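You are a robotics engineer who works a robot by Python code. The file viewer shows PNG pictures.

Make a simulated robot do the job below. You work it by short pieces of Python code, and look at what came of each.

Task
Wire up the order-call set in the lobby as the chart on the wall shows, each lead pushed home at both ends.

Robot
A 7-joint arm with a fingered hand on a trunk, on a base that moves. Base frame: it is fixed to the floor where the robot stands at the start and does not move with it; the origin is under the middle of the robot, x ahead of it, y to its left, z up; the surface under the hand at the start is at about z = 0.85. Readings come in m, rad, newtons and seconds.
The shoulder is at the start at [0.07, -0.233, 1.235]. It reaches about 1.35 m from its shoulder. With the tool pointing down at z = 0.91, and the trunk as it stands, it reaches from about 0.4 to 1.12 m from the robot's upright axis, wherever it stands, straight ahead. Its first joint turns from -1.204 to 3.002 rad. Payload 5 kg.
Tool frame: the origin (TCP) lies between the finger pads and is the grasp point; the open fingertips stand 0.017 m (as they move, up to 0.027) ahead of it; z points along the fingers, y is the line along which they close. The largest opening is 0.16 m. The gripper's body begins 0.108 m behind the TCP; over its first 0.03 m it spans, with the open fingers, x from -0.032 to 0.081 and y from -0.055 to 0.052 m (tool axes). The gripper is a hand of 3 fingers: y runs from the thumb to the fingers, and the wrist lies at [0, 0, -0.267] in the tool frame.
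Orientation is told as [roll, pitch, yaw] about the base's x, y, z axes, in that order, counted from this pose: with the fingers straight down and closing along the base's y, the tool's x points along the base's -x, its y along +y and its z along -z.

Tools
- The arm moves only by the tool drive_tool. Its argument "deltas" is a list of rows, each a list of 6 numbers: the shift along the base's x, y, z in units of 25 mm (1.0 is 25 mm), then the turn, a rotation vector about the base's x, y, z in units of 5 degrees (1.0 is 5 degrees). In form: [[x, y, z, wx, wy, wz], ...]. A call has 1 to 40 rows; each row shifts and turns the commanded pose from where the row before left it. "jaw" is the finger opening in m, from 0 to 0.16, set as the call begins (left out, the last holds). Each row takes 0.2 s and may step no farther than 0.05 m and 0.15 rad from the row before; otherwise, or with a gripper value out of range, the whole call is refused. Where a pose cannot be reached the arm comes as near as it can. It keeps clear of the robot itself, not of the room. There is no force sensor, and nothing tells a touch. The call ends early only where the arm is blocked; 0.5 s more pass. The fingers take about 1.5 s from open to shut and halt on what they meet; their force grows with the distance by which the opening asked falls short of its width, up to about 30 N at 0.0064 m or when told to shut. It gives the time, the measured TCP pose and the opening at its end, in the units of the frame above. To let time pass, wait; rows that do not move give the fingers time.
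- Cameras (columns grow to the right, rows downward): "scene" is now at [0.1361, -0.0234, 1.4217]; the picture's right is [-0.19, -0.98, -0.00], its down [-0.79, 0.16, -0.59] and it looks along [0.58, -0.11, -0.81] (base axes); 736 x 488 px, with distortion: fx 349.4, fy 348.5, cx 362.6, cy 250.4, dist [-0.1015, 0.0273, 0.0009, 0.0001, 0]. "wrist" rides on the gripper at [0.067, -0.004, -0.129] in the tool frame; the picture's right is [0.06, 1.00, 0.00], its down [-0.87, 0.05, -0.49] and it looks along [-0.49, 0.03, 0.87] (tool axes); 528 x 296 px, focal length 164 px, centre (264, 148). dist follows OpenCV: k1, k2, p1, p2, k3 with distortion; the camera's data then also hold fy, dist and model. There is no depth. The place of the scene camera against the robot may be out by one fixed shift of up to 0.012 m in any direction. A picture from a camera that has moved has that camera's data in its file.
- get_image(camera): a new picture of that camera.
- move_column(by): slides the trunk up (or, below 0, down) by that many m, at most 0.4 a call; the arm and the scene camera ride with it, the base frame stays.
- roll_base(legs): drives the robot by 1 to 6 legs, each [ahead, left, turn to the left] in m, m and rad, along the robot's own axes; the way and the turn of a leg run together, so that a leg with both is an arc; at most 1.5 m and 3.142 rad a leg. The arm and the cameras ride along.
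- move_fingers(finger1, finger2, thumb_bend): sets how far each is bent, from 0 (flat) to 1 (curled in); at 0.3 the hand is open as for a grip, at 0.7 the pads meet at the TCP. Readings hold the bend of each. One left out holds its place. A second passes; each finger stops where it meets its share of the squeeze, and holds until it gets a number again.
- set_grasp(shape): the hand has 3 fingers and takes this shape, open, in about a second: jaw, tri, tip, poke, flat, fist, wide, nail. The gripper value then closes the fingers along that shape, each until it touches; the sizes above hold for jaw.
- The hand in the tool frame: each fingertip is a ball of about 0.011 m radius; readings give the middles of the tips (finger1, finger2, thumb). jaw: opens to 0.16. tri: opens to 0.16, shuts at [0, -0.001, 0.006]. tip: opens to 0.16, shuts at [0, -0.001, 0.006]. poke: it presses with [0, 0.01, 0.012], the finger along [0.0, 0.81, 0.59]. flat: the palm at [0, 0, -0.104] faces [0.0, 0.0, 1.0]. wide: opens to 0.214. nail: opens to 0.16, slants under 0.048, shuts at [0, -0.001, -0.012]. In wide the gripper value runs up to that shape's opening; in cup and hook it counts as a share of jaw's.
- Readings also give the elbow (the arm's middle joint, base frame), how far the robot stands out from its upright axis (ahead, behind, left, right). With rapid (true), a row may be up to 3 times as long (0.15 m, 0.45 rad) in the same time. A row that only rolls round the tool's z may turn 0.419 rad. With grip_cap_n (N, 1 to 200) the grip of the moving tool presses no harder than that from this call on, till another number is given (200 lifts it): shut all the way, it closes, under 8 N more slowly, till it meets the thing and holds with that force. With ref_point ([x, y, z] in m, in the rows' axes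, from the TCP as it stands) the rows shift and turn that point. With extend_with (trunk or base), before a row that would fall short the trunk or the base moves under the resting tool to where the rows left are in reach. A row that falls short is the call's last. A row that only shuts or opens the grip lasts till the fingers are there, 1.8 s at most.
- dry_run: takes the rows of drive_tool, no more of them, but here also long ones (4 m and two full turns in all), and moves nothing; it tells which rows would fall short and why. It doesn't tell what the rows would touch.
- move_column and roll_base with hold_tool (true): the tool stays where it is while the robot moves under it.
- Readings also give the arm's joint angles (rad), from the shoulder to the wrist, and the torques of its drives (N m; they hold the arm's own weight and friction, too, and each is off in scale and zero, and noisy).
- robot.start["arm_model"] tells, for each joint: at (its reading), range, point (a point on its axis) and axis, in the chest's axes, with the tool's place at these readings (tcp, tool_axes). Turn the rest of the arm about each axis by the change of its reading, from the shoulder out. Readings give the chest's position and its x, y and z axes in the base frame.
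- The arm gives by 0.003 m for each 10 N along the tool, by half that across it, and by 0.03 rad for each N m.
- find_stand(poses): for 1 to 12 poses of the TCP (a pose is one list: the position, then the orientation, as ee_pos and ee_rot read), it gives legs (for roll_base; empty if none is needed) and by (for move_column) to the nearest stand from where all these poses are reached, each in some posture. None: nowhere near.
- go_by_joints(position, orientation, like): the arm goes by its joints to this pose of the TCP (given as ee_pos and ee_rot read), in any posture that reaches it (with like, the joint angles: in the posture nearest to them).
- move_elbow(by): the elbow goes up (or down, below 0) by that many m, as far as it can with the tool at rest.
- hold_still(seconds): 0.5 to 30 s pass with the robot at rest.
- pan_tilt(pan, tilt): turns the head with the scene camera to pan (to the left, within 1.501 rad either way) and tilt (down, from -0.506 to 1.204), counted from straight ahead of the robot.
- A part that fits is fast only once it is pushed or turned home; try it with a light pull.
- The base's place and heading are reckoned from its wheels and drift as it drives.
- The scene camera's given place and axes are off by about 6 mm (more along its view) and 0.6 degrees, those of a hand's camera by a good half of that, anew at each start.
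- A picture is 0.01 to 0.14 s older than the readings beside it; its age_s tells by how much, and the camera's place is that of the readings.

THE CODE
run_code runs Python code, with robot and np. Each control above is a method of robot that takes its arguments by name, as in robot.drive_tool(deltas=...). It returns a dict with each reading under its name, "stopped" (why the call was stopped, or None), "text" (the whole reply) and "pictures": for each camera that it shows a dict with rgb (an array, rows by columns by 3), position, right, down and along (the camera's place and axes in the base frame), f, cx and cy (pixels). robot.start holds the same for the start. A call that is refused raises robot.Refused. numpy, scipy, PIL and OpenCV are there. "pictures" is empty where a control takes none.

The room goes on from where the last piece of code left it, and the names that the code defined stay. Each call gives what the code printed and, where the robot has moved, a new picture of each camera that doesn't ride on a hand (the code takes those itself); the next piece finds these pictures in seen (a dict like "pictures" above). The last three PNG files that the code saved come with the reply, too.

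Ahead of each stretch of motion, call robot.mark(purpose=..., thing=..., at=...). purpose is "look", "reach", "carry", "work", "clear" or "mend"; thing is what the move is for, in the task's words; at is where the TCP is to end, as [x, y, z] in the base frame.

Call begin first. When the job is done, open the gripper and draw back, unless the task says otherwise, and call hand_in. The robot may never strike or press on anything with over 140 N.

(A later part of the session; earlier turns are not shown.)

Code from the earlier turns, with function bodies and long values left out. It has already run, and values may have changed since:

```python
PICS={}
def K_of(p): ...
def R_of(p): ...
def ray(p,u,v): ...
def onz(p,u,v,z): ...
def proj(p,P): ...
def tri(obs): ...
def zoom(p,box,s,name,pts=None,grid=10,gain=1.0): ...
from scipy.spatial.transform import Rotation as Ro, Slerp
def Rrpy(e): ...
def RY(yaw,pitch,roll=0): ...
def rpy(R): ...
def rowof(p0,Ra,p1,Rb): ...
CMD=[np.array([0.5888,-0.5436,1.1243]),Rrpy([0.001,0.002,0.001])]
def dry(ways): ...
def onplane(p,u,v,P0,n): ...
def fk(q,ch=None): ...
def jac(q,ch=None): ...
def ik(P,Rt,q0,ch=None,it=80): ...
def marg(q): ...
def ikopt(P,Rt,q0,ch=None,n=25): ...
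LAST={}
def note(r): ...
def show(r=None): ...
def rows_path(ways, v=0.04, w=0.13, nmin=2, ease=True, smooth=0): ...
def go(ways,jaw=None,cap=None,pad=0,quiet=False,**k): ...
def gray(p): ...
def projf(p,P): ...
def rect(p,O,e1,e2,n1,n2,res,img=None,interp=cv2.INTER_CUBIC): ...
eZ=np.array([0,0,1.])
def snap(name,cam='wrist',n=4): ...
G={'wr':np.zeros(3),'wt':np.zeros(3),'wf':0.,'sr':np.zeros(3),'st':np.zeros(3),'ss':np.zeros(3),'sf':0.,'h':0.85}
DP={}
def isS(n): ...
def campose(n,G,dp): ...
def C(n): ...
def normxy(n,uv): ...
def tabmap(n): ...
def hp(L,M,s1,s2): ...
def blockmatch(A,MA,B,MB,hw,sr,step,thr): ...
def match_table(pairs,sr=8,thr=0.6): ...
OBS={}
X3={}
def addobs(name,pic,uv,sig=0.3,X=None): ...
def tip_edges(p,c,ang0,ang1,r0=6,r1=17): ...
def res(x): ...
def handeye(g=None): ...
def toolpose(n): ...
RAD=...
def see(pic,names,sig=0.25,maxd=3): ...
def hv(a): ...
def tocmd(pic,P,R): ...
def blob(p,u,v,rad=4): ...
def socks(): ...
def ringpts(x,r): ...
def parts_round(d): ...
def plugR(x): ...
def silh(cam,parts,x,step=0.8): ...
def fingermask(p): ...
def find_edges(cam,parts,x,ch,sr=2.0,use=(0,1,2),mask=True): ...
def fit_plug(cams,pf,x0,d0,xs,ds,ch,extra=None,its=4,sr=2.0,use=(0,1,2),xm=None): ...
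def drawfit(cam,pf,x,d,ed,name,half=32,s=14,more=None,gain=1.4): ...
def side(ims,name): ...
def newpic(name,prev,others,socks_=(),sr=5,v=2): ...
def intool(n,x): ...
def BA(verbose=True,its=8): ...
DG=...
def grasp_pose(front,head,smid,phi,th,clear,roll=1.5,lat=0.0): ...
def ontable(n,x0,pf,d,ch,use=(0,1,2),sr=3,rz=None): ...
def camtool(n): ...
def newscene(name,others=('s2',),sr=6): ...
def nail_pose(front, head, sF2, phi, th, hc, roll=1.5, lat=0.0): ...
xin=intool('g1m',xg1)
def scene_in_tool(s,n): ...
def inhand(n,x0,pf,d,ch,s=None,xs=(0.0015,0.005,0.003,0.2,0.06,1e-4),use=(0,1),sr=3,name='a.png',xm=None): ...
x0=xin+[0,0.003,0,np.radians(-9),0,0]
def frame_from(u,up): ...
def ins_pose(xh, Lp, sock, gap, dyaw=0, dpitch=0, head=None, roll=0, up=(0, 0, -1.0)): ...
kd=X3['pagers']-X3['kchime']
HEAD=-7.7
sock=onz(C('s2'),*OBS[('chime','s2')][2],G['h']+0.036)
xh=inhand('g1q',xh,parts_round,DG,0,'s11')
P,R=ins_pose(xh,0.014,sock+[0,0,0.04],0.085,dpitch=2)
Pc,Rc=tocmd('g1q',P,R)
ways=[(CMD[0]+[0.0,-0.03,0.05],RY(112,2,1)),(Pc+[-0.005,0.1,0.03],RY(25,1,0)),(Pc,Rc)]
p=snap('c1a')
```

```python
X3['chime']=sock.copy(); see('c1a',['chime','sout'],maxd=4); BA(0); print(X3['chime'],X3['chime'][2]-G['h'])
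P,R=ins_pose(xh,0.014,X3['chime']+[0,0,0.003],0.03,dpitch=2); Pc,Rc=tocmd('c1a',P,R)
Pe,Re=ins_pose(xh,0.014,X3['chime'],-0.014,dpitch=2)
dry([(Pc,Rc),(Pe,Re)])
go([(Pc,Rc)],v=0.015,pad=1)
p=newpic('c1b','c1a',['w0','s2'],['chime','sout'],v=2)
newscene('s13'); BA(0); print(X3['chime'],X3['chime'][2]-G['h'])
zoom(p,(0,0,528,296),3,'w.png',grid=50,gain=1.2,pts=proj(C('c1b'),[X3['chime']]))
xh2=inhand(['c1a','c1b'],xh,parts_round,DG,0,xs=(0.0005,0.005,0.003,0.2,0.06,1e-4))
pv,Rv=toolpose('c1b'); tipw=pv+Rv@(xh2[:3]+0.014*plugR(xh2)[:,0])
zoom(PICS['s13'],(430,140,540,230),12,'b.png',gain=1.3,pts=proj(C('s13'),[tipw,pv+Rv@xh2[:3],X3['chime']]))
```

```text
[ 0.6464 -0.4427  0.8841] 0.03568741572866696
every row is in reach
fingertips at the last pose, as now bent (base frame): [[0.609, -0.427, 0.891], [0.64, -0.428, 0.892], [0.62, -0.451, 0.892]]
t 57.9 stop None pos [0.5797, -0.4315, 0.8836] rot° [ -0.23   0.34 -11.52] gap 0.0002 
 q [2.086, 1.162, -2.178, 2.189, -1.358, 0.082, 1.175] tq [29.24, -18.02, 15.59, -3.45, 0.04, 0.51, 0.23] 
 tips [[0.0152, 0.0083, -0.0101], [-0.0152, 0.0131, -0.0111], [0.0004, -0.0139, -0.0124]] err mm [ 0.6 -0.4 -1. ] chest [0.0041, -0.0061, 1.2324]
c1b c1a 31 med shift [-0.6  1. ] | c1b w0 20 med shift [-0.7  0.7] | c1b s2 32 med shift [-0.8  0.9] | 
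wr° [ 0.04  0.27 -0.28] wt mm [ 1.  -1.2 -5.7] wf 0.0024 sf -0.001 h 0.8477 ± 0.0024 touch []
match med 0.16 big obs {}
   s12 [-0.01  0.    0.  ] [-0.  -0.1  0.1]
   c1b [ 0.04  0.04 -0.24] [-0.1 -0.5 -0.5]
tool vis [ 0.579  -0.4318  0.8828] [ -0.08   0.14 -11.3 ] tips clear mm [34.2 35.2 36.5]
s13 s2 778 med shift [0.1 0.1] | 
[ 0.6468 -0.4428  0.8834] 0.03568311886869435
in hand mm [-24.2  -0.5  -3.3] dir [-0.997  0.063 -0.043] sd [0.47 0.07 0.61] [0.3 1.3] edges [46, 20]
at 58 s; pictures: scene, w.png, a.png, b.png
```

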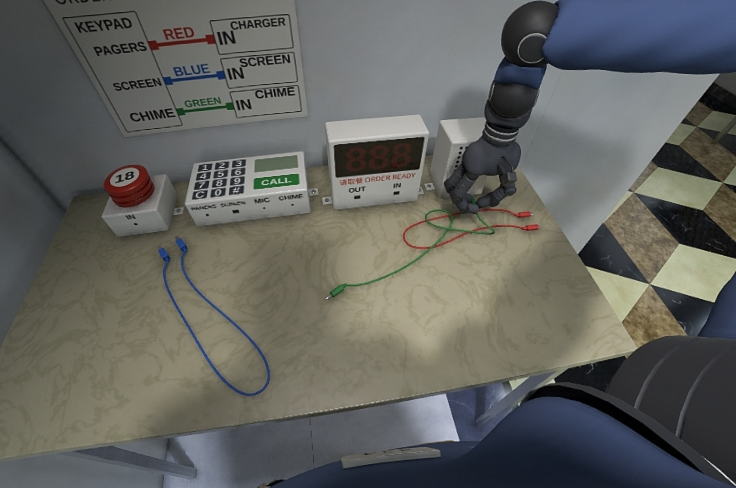

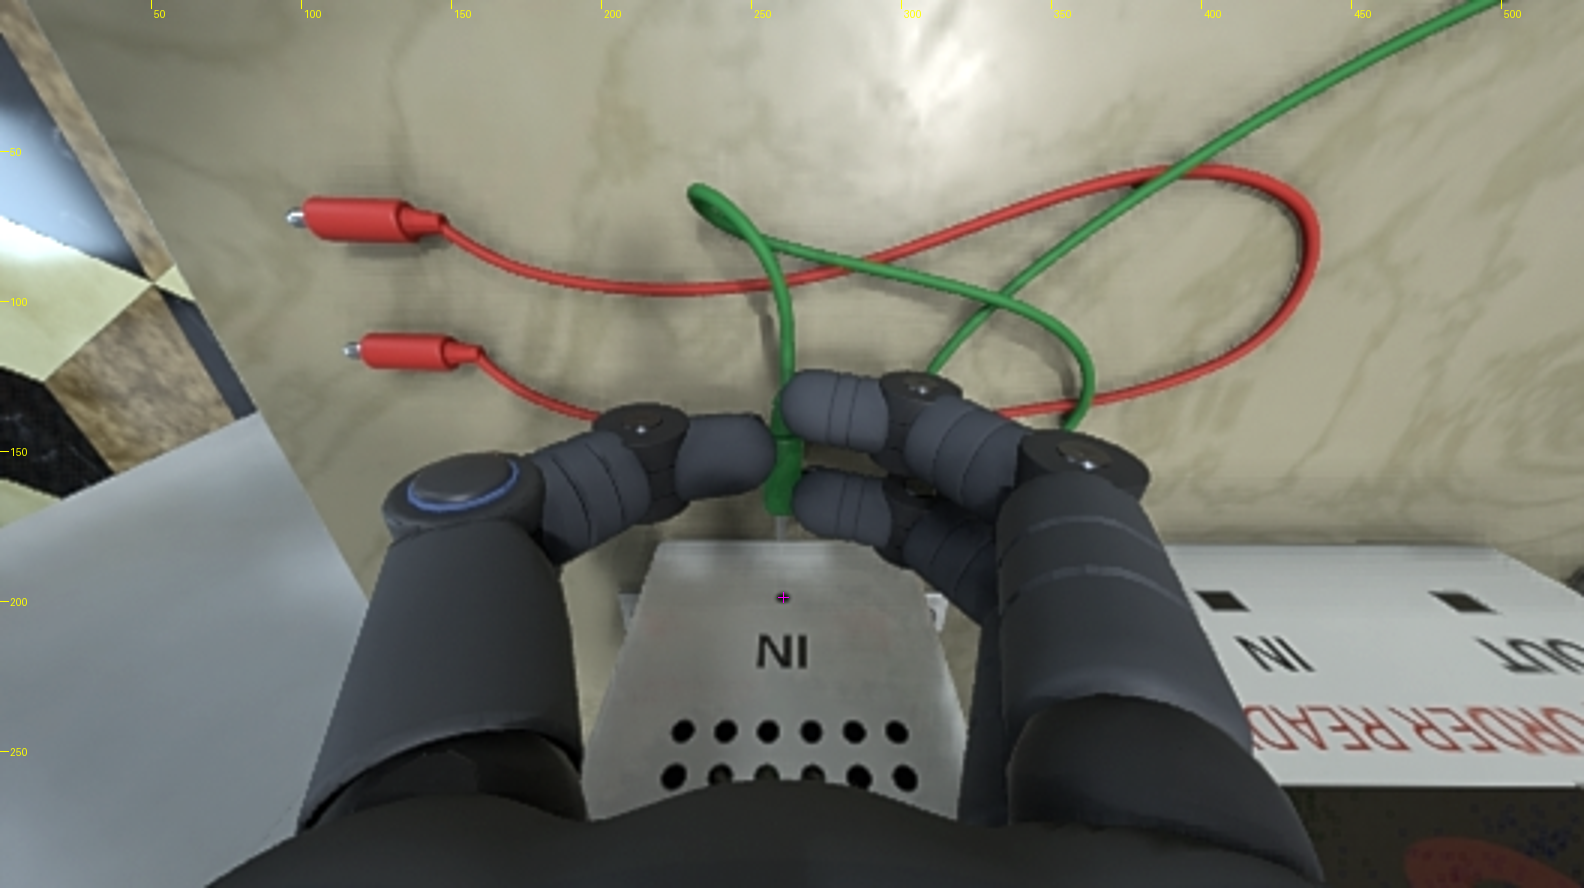

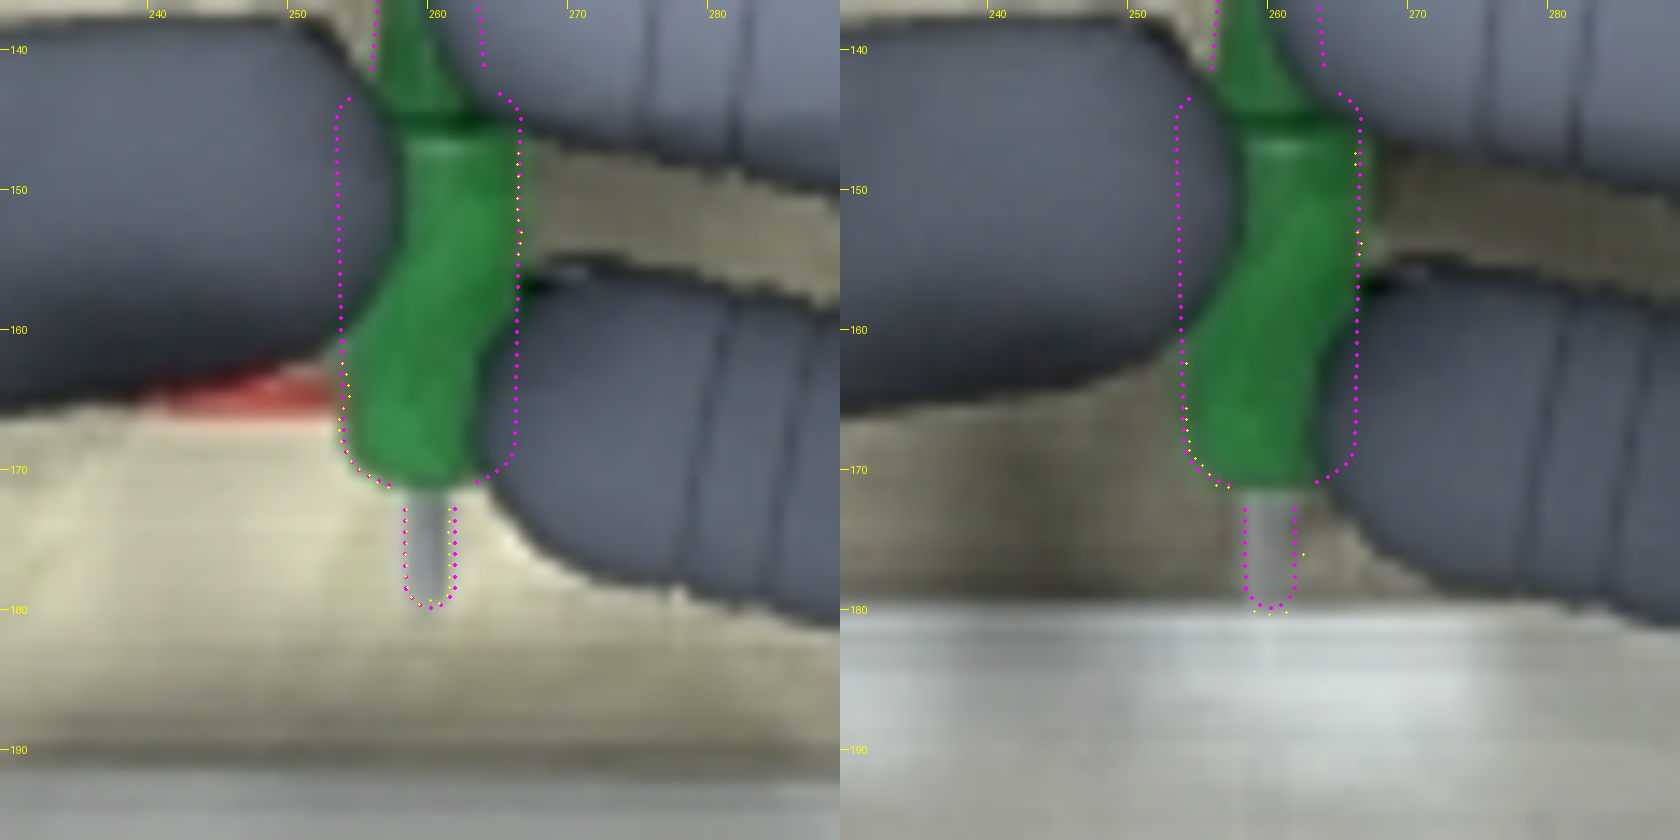

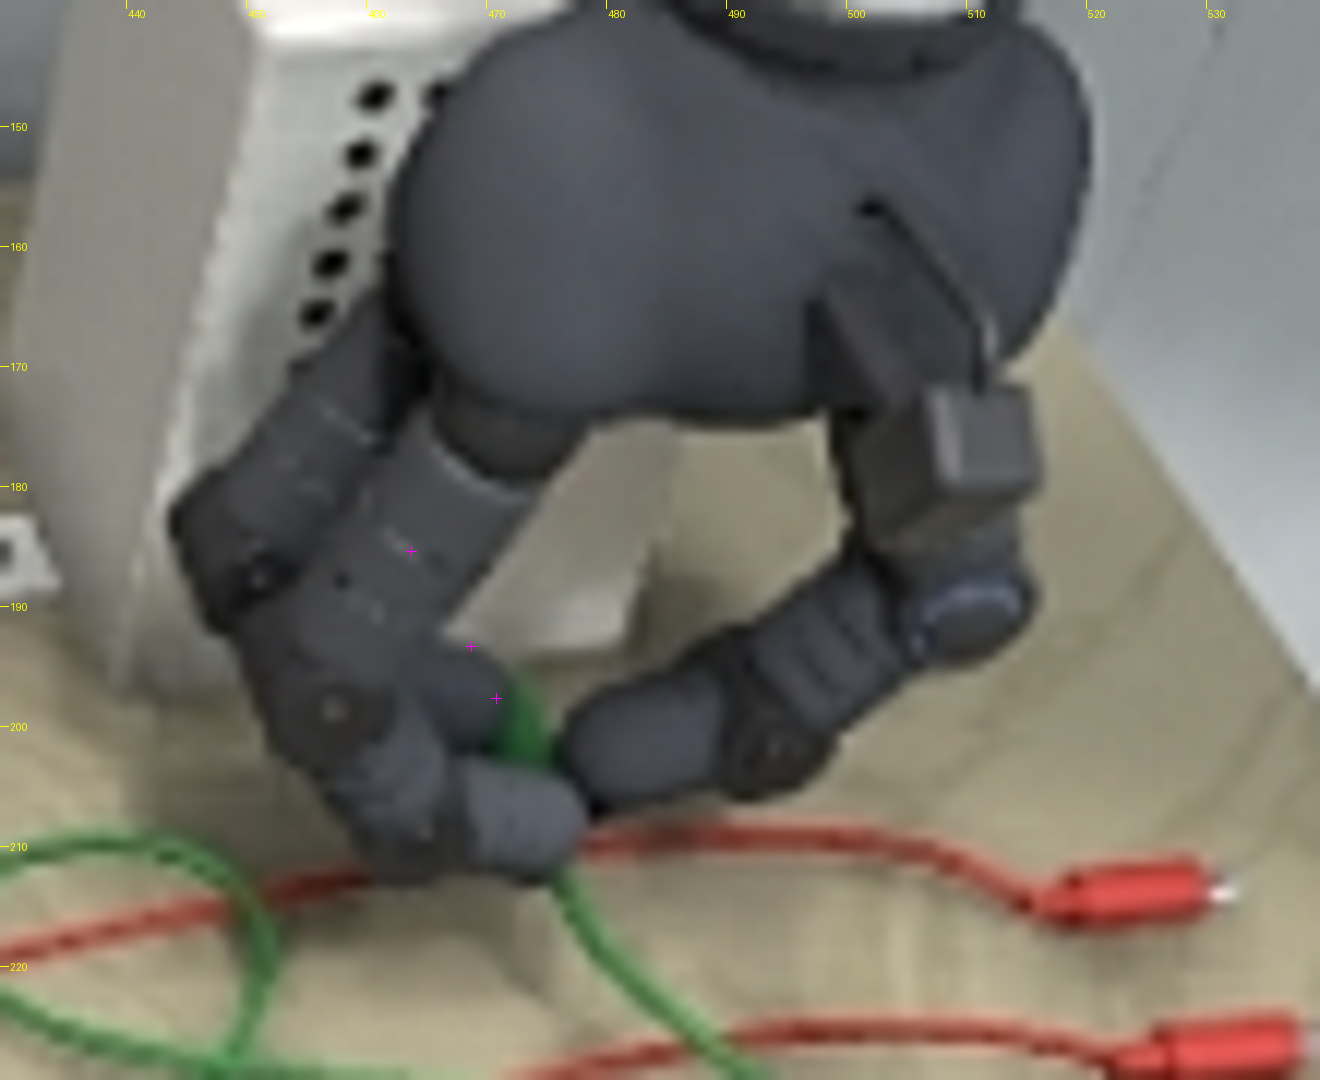

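```python
def facepts(prefix,pic,uvs,P0,head,rad=0.003):
    p=C(pic); ns=[]
    for i,uv in enumerate(uvs):
        n=f'{prefix}{i}'; b=blob(p,*uv,7); X3[n]=onplane(p,*b,P0,hv(head)); RAD[n]=rad; ns.append(n)
    return ns
DOTS=facepts('dot','c1b',[(227.3,243.8),(241.5,243.8),(255.7,243.8),(270,243.8),(284.3,243.8),(298.5,243.8)],X3['chime'],HEAD,0.0032)
for pic in ['c1a','c1b']: see(pic,DOTS,maxd=3)
X3['screen']=onz(C('s2'),*OBS[('screen','s2')][2],G['h']+0.036)
see('c1b',['screen'],maxd=4)
BA(2); 
D=np.array([X3[n] for n in DOTS]); print(D@hv(HEAD)-X3['chime']@hv(HEAD),D[:,2]-G['h']); socks()
xh=inhand(['c1a'],np.r_[-0.0233,-0.0005,-0.0043,xh2[3:]],parts_round,DG,0,xs=(0.0001,0.005,0.003,0.2,0.04,1e-4),name=None)
LP=0.0138
def report(n,xh,Lp,sock,head=None):
    head=HEAD if head is None else head
    pv,Rv=toolpose(n); u=Rv@plugR(xh)[:,0]; tip=pv+Rv@xh[:3]+Lp*u; d=tip-sock
    print('tip rel socket: in %.2f left %.2f up %.2f mm; yaw %.1f pitch %.1f'%(d@hv(head)*1e3,d@hv(head+90)*1e3,d[2]*1e3,np.degrees(np.arctan2(u[1],u[0]))-head,np.degrees(np.arcsin(u[2]))))
    return d
report('c1b',xh,LP,X3['chime'])
P,R=ins_pose(xh,LP,X3['chime'],0.005,dpitch=2.5,dyaw=1.0); Pc,Rc=tocmd('c1b',P,R)
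go([(Pc-0.01*hv(HEAD),Rc),(Pc,Rc)],v=0.007,pad=1)
p=newpic('c1c','c1b',['c1a','s2'],['chime','sout','screen']+DOTS,v=1)
report('c1c',xh,LP,X3['chime'])
zoom(p,(0,0,528,296),3,'w.png',grid=50,gain=1.2)
drawfit(camtool('c1c'),parts_round,xh,DG,None,'a.png',half=24,s=20,more=proj(C('c1c'),[X3['chime']]))
```

```text
wr° [ 0.04  0.27 -0.27] wt mm [ 1.  -1.2 -5.7] wf 0.0024 sf -0.001 h 0.8477 ± 0.0024 touch []
match med 0.16 big obs {}
   c1b [ 0.04  0.03 -0.25] [-0.1 -0.5 -0.5]
   s13 [-0.01  0.01 -0.  ] [0.  0.  0.1]
[ 0.     -0.0006  0.001   0.0023 -0.0024 -0.0023] [0.086  0.0864 0.0854 0.0846 0.0874 0.0874]
charger [0.7505 0.2953 0.8799] over table 0.0323 along n 0.6987 along L 0.403
pagers [0.7252 0.1372 0.8837] over table 0.036 along n 0.697 along L 0.2429
kscreen [0.7169 0.0756 0.8837] over table 0.0361 along n 0.6978 along L 0.1807
mic [0.7084 0.0138 0.8838] over table 0.0361 along n 0.6986 along L 0.1184
kchime [ 0.7003 -0.0476  0.8834] over table 0.0358 along n 0.6996 along L 0.0564
sout [ 0.6805 -0.1908  0.8841] over table 0.0365 along n 0.7012 along L -0.0881
screen [ 0.6684 -0.2804  0.8839] over table 0.0362 along n 0.7025 along L -0.1785
chime [ 0.6468 -0.4428  0.8834] over table 0.0357 along n 0.7051 along L -0.3424
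in hand mm [-23.3  -0.6  -4.2] dir [-0.998  0.062 -0.03 ] sd [0.1  0.08 0.29] [0.3 1.3] edges [46]
tip rel socket: in -31.63 left -0.22 up 3.97 mm; yaw -0.0 pitch 1.6
t 59.8 stop None pos [0.6052, -0.4355, 0.8809] rot° [ -0.17  -0.57 -10.54] gap 0.0002 
 q [2.073, 1.136, -2.187, 2.135, -1.333, 0.075, 1.129] tq [31.28, -17.6, 16.3, -4.66, -0.13, 0.48, 0.32] 
 tips [[0.0152, 0.0083, -0.0101], [-0.0152, 0.0131, -0.0111], [0.0004, -0.0139, -0.0124]] err mm [-0.6 -0.2  1.3] chest [0.0044, -0.0061, 1.2319]
c1c c1b 22 med shift [-0.5 -0.9] | c1c c1a 16 med shift [-0.6 -0.8] | c1c s2 17 med shift [-0.7 -0.7] | 
wr° [ 0.05  0.29 -0.29] wt mm [ 1.  -1.2 -5.6] wf 0.0025 sf -0.001 h 0.8475 ± 0.0024 touch []
match med 0.15 big obs {}
   c1c [ 0.09  0.09 -0.02] [-0.  -1.2 -0.5]
tool vis [ 0.6059 -0.4361  0.8778] [ -0.09  -0.54 -10.54] tips clear mm [29.2 30.5 31.7]
tip rel socket: in -4.59 left -0.50 up -0.55 mm; yaw 0.7 pitch 2.3
at 60 s; pictures: scene, w.png, a.png
```

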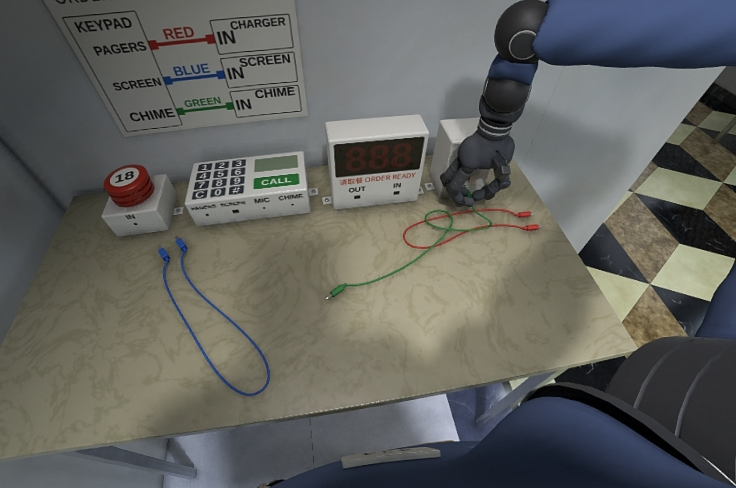

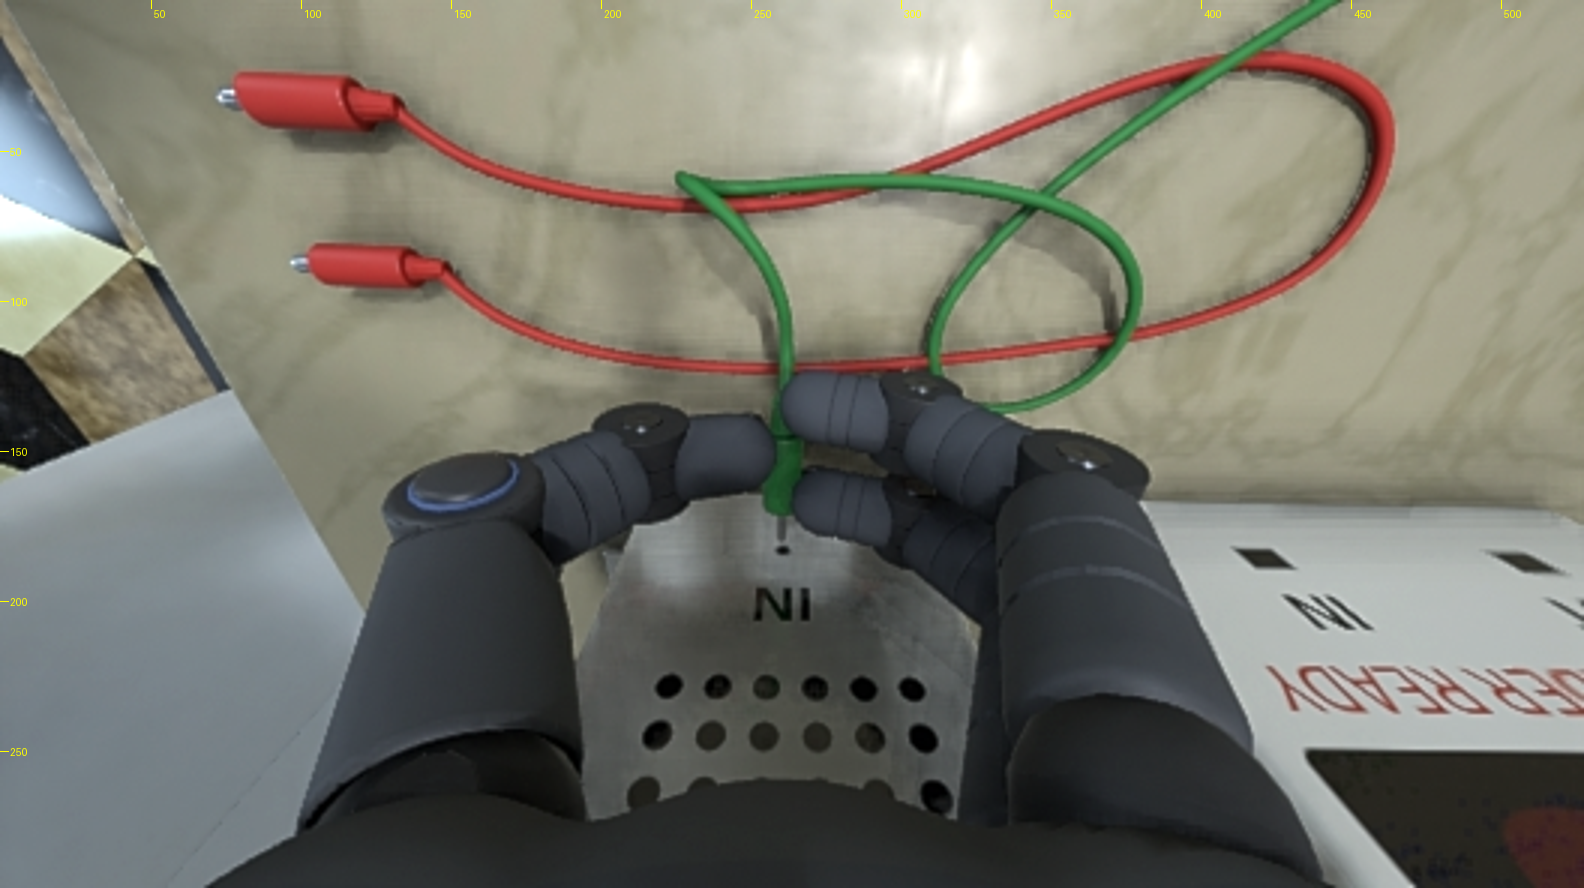

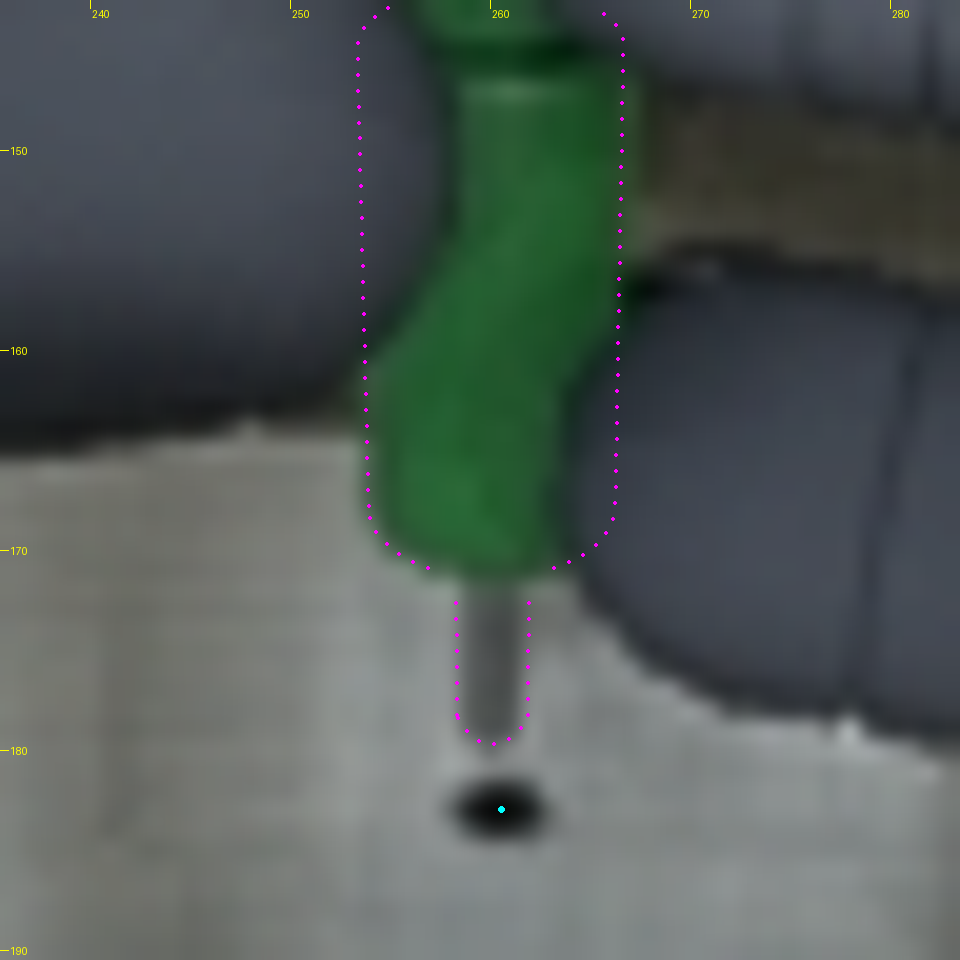

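```python
robot.mark(purpose='work',thing='green lead into chime IN',at=list(CMD[0]+0.019*hv(HEAD)))
def step(fw,left=0,up=0,head=None,n=None,pad=1,R=None,**k):
    head=HEAD if head is None else head
    corr=(left*hv(head+90)+up*eZ)/1e3; f=fw*hv(head)/1e3; Rn=CMD[1] if R is None else R
    ways=[(CMD[0]+corr+0.3*f,Rn),(CMD[0]+corr+f,Rn)]
    return go(ways,v=0.003,nmin=n or 3,pad=pad,ease=False,**k)
step(7.5,0.5,0.55)
p=newpic('c1d','c1c',['c1b','s2'],['sout','screen']+DOTS,v=1)
report('c1d',xh,LP,X3['chime'])
drawfit(camtool('c1d'),parts_round,xh,DG,None,'a.png',half=24,s=20,more=proj(C('c1d'),[X3['chime']]))
```

```text
t 60.7 stop None pos [0.6125, -0.4358, 0.8796] rot° [ -0.17  -0.57 -10.54] gap 0.0002 
 q [2.068, 1.127, -2.183, 2.119, -1.332, 0.079, 1.121] tq [30.32, -16.7, 15.99, -6.07, 0.33, 0.13, 0.21] 
 tips [[0.0152, 0.0083, -0.0101], [-0.0152, 0.0131, -0.0111], [0.0004, -0.0139, -0.0124]] err mm [-0.8  0.  -0.5] chest [0.0042, -0.0059, 1.232]
c1d c1c 25 med shift [1.4 0.8] | c1d c1b 20 med shift [1.5 0.7] | c1d s2 15 med shift [1.4 1. ] | 
wr° [ 0.04  0.29 -0.29] wt mm [ 1.  -1.2 -5.7] wf 0.0025 sf -0.001 h 0.8475 ± 0.0023 touch []
match med 0.16 big obs {}
   c1d [ 0.07  0.01 -0.05] [-0.3 -0.5 -1.6]
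tool vis [ 0.6125 -0.4365  0.8782] [ -0.13  -0.52 -10.5 ] tips clear mm [29.6 30.8 32.1]
tip rel socket: in 2.01 left -0.01 up -0.27 mm; yaw 0.8 pitch 2.2
at 61 s; pictures: scene, a.png
```

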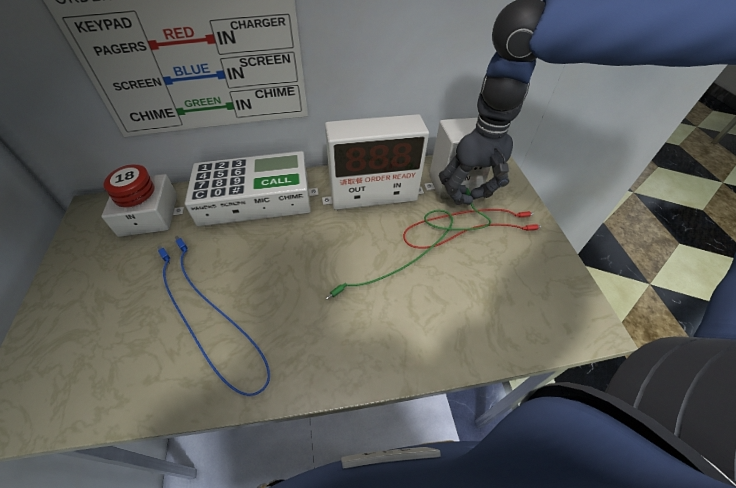

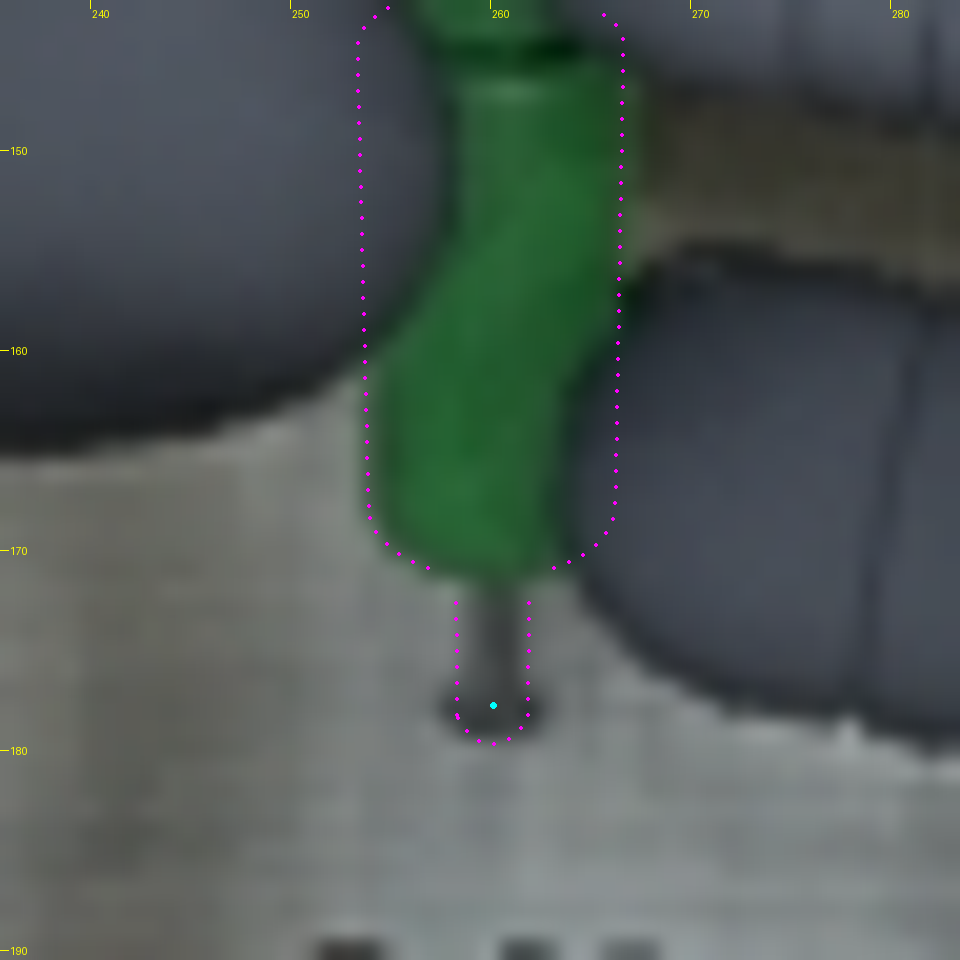

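```python
def force(ref,r=None,head=None):
    r=r or LAST; head=HEAD if head is None else head
    q=np.array(r['joint angles']); p,R,pts,J=jac(q,np.array(r['chest position']))
    dt=np.array(r['joint torques'])-np.array(ref); w=1/np.array([1.5,1.5,1.0,1.0,0.35,0.25,0.2])
    F=np.linalg.lstsq(J[:3].T*w[:,None],dt*w,rcond=None)[0]
    print('hand pushes: forward %.1f left %.1f up %.1f N'%(F@hv(head),F@hv(head+90),F[2])); return F
tq0=[31.28,-17.6,16.3,-4.66,-0.13,0.48,0.32]
force(tq0)
step(6,0,0.2); force(tq0)
p=newpic('c1e','c1d',['c1c','s2'],['sout','screen']+DOTS,v=1)
report('c1e',xh,LP,X3['chime'])
drawfit(camtool('c1e'),parts_round,xh,DG,None,'a.png',half=24,s=20,more=proj(C('c1e'),[X3['chime']]))
zoom(p,(0,0,528,296),3,'w.png',grid=50,gain=1.2)
```

```text
hand pushes: forward 2.0 left 0.2 up -2.8 N
t 61.6 stop None pos [0.6155, -0.4367, 0.8799] rot° [ -0.17  -0.69 -10.49] gap 0.0002 
 q [2.065, 1.124, -2.182, 2.107, -1.33, 0.08, 1.114] tq [31.68, -16.0, 17.51, -9.91, 1.42, -1.73, 0.23] 
 tips [[0.0152, 0.0083, -0.0101], [-0.0152, 0.0131, -0.0111], [0.0004, -0.0139, -0.0124]] err mm [-3.7 -0.1 -0.4] chest [0.004, -0.0067, 1.2328]
hand pushes: forward 9.7 left -0.8 up -4.8 N
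c1e c1d 25 med shift [-1.7 -0.9] | c1e c1c 24 med shift [-1.7 -0.9] | c1e s2 13 med shift [-2.  -0.8] | 
wr° [ 0.05  0.28 -0.28] wt mm [ 1.  -1.2 -5.7] wf 0.0025 sf -0.001 h 0.8476 ± 0.0023 touch []
match med 0.16 big obs {}
   c1e [ 0.11  0.03 -0.04] [ 0.4 -0.1 -0.7]
tool vis [ 0.6169 -0.4374  0.8786] [ -0.18  -0.55 -10.42] tips clear mm [30.  31.3 32.5]
tip rel socket: in 6.56 left -0.24 up 0.15 mm; yaw 0.8 pitch 2.3
at 62 s; pictures: scene, a.png, w.png
```

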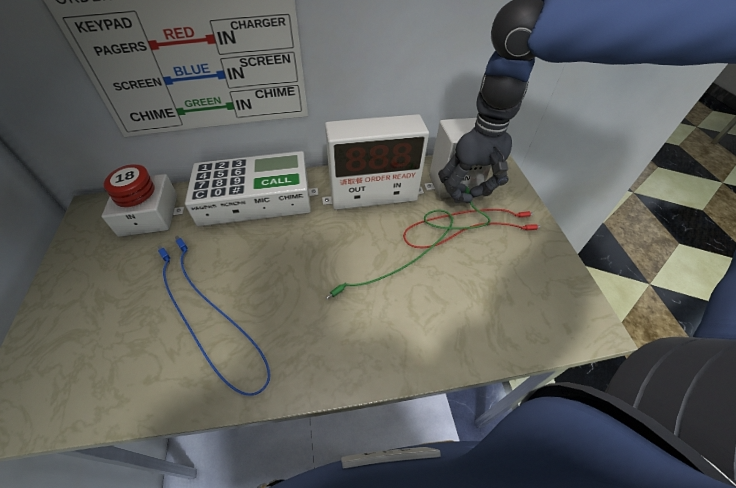

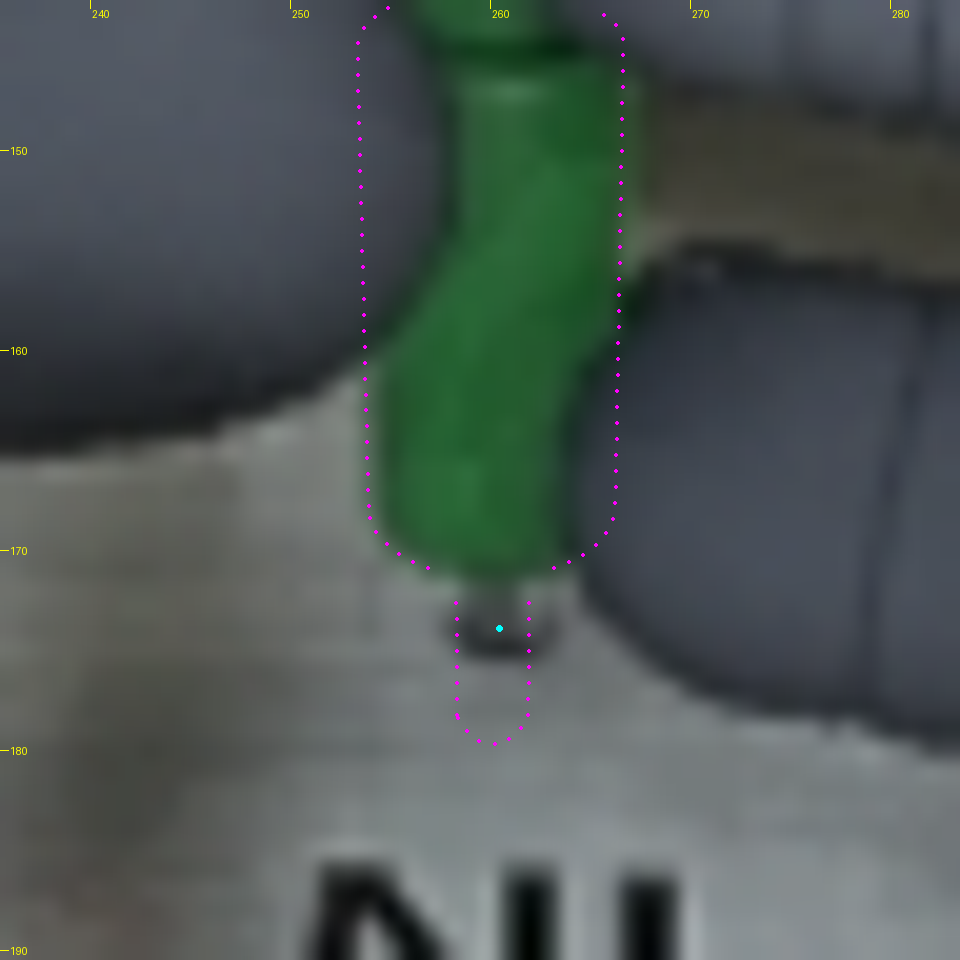

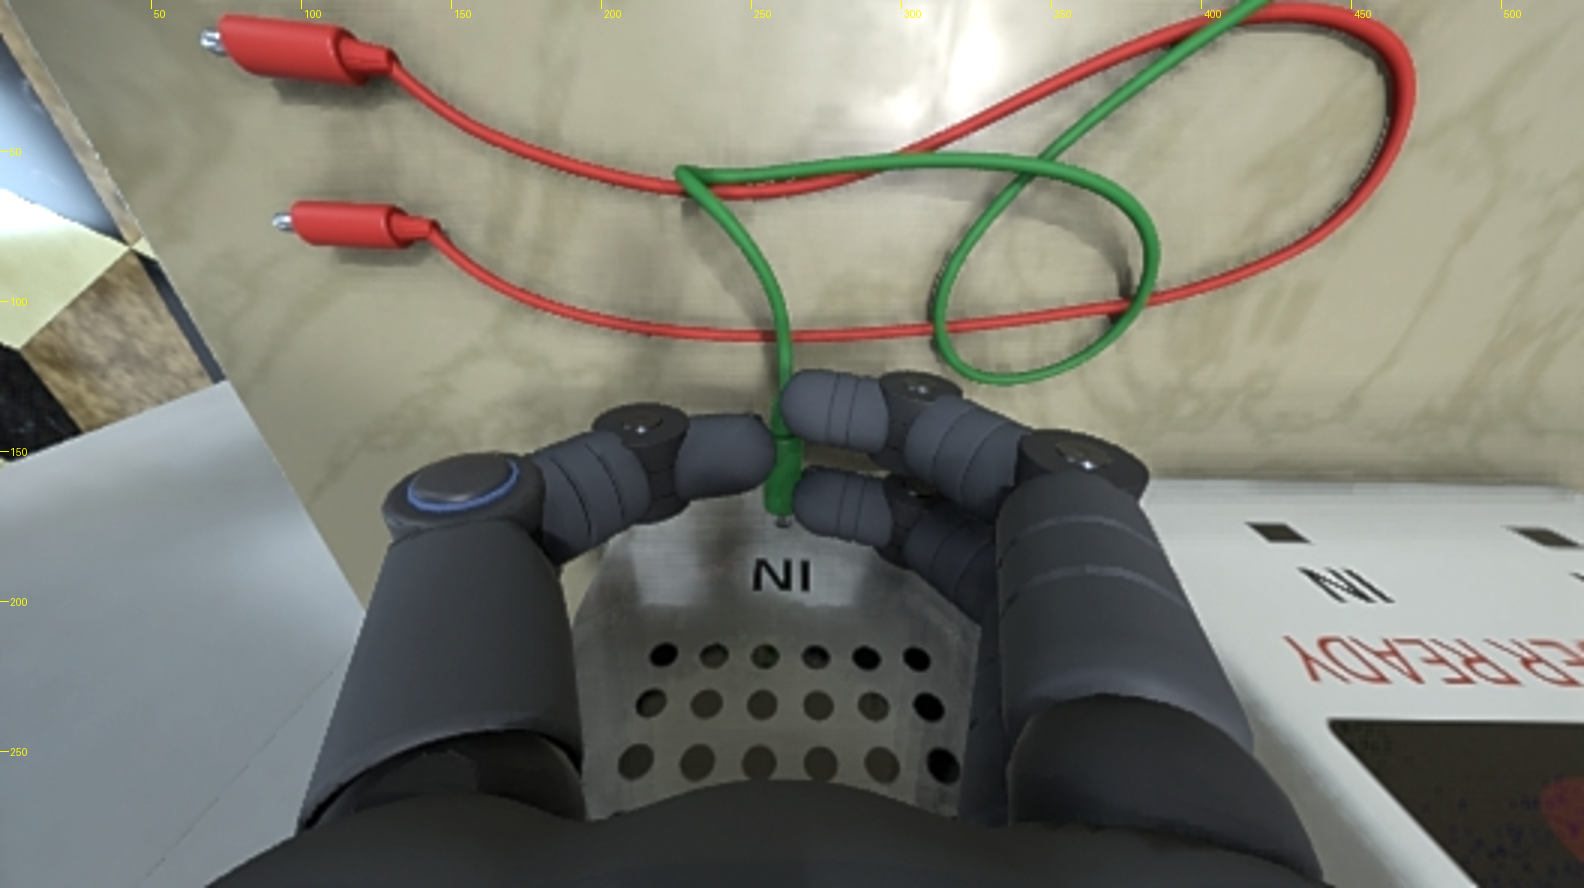

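```python
def avgtq(n=1):
    return np.array(LAST['joint torques'])
def where(ref,head=None):
    head=HEAD if head is None else head
    q=np.array(LAST['joint angles']); p,R,pts,axs=fk(q,np.array(LAST['chest position']))
    dt=np.array(LAST['joint torques'])-np.array(ref); w=1/np.array([1.2,1.2,0.8,0.8,0.3,0.2,0.15])
    for c in ([-0.03,0,0],[-0.03,0.045,-0.02],[-0.03,0.07,-0.05],[-0.03,0,-0.06],[-0.032,0,-0.115],[-0.032,0.03,-0.115]):
        J=np.cross(axs,p+R@np.array(c)-pts); F,res=np.linalg.lstsq(J*w[:,None],dt*w,rcond=None)[:2]
        f1=np.linalg.lstsq((J@hv(head)*w)[:,None],dt*w,rcond=None)
        print(c,np.round([F@hv(head),F@hv(head+90),F[2]],1),np.round(res,1),'| forward only',np.round(f1[0],1),np.round(f1[1],1))
where(tq0); where([30.32,-16.7,15.99,-6.07,0.33,0.13,0.21])
c=C('s2'); print('chime top',[onplane(c,*uv,X3['chime'],hv(HEAD))[2]-X3['chime'][2] for uv in [(432,164.5),(479,156)]])
zoom(PICS['s2'],(405,125,495,225),9,'a.png')
sp=snap('s14','scene'); zoom(sp,(420,100,530,220),9,'b.png',gain=1.3)
```

```text
[-0.03, 0, 0] [10.2 -0.8 -5. ] [5.7] | forward only [8.9] [18.2]
[-0.03, 0.045, -0.02] [10.2  0.2 -4.4] [17.1] | forward only [9.] [25.5]
[-0.03, 0.07, -0.05] [10.2  0.6 -3.7] [33.7] | forward only [9.1] [39.4]
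[-0.03, 0, -0.06] [12.5 -1.1 -5. ] [4.5] | forward only [10.9] [18.4]
[-0.032, 0, -0.115] [15.4 -1.6 -4.9] [8.2] | forward only [13.3] [22.4]
[-0.032, 0.03, -0.115] [14.4 -0.2 -4.6] [20.5] | forward only [12.7] [30.]
[-0.03, 0, 0] [ 7.9 -1.  -2.1] [1.2] | forward only [7.4] [5.6]
[-0.03, 0.045, -0.02] [ 8.  -0.4 -1.8] [6.4] | forward only [7.5] [8.8]
[-0.03, 0.07, -0.05] [ 8.  -0.2 -1.4] [16.2] | forward only [7.7] [17.5]
[-0.03, 0, -0.06] [ 9.6 -1.3 -2.1] [1.6] | forward only [9.] [6.7]
[-0.032, 0, -0.115] [11.7 -1.6 -1.9] [5.4] | forward only [11.] [10.6]
[-0.032, 0.03, -0.115] [11.2 -0.7 -1.8] [11.1] | forward only [10.5] [13.7]
chime top [np.float64(0.11877958738155303), np.float64(0.12704647343541964)]
at 62 s; pictures: a.png, b.png
```

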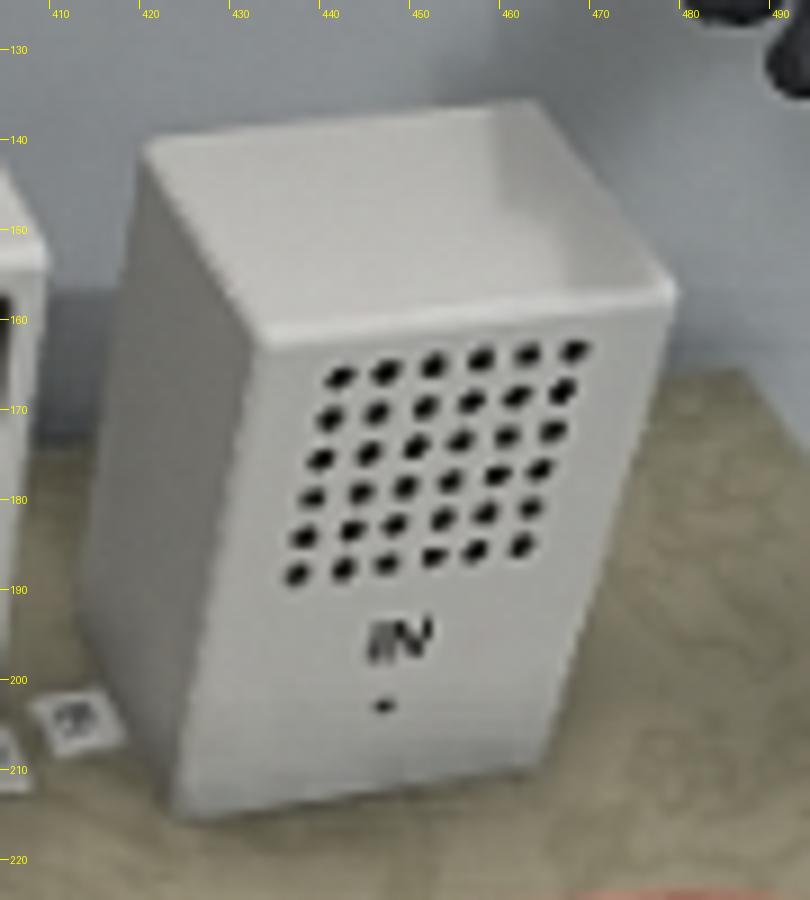

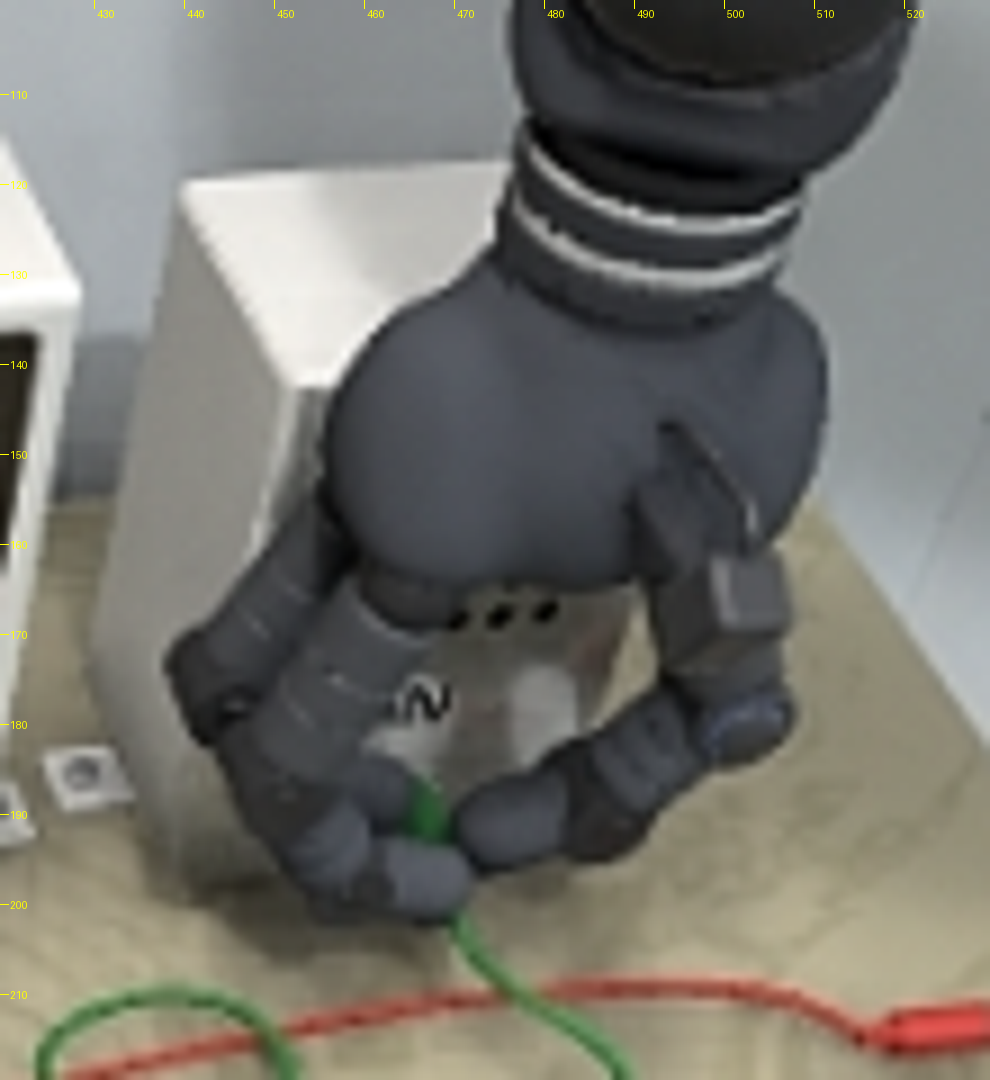

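```python
def turn_about(pt_tool,dpitch=0,dyaw=0,head=None):
    head=HEAD if head is None else head
    dR=Ro.from_rotvec(np.radians(dyaw)*eZ-np.radians(dpitch)*hv(head+90)).as_matrix(); Rn=dR@CMD[1]
    return CMD[0]+CMD[1]@pt_tool-Rn@pt_tool,Rn
Pn,Rn=turn_about(xh[:3]+0.009*plugR(xh)[:,0],dpitch=1.2,dyaw=0.5)
go([(Pn+0.003*hv(HEAD),Rn)],nmin=3,pad=1); force(tq0); where(tq0)
p=newpic('c1f','c1e',['c1d','c1c'],['sout','screen']+DOTS,v=1)
report('c1f',xh,LP,X3['chime'])
drawfit(camtool('c1f'),parts_round,xh,DG,None,'a.png',half=24,s=20,more=proj(C('c1f'),[X3['chime']]))
```

```text
t 62.5 stop None pos [0.616, -0.4369, 0.8797] rot° [ 0.11 -1.6  -9.8 ] gap 0.0002 
 q [2.063, 1.131, -2.178, 2.114, -1.323, 0.065, 1.103] tq [35.55, -19.08, 21.23, -10.99, 3.25, -2.85, 0.19] 
 tips [[0.0152, 0.0083, -0.0101], [-0.0152, 0.0131, -0.0111], [0.0004, -0.0139, -0.0124]] err mm [-6.2  0.4  0.1] chest [0.0033, -0.0059, 1.2306]
hand pushes: forward 15.6 left 2.0 up -1.9 N
[-0.03, 0, 0] [15.8  2.  -2. ] [1.2] | forward only [15.1] [8.7]
[-0.03, 0.045, -0.02] [15.9  3.1 -1.5] [26.5] | forward only [15.1] [40.2]
[-0.03, 0.07, -0.05] [15.9  3.8 -0.8] [67.5] | forward only [15.2] [86.2]
[-0.03, 0, -0.06] [19.2  2.1 -2.1] [4.2] | forward only [18.4] [10.6]
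[-0.032, 0, -0.115] [23.4  2.3 -1.9] [18.5] | forward only [22.6] [23.9]
[-0.032, 0.03, -0.115] [22.2  4.  -1.7] [41.3] | forward only [21.2] [55.]
c1f c1e 23 med shift [-0.1  1.4] | c1f c1d 21 med shift [-0.1  1.4] | c1f c1c 21 med shift [-0.1  1.5] | 
wr° [ 0.05  0.28 -0.27] wt mm [ 1.  -1.2 -5.7] wf 0.0025 sf -0.001 h 0.8475 ± 0.0023 touch []
match med 0.16 big obs {}
   c1f [ 0.09  0.12 -0.12] [-0.5  0.3 -1.2]
tool vis [ 0.6174 -0.4377  0.8782] [ 0.1  -1.48 -9.82] tips clear mm [29.5 31.3 32.1]
tip rel socket: in 6.94 left 0.05 up 0.44 mm; yaw 1.4 pitch 3.2
at 63 s; pictures: scene, a.png
```

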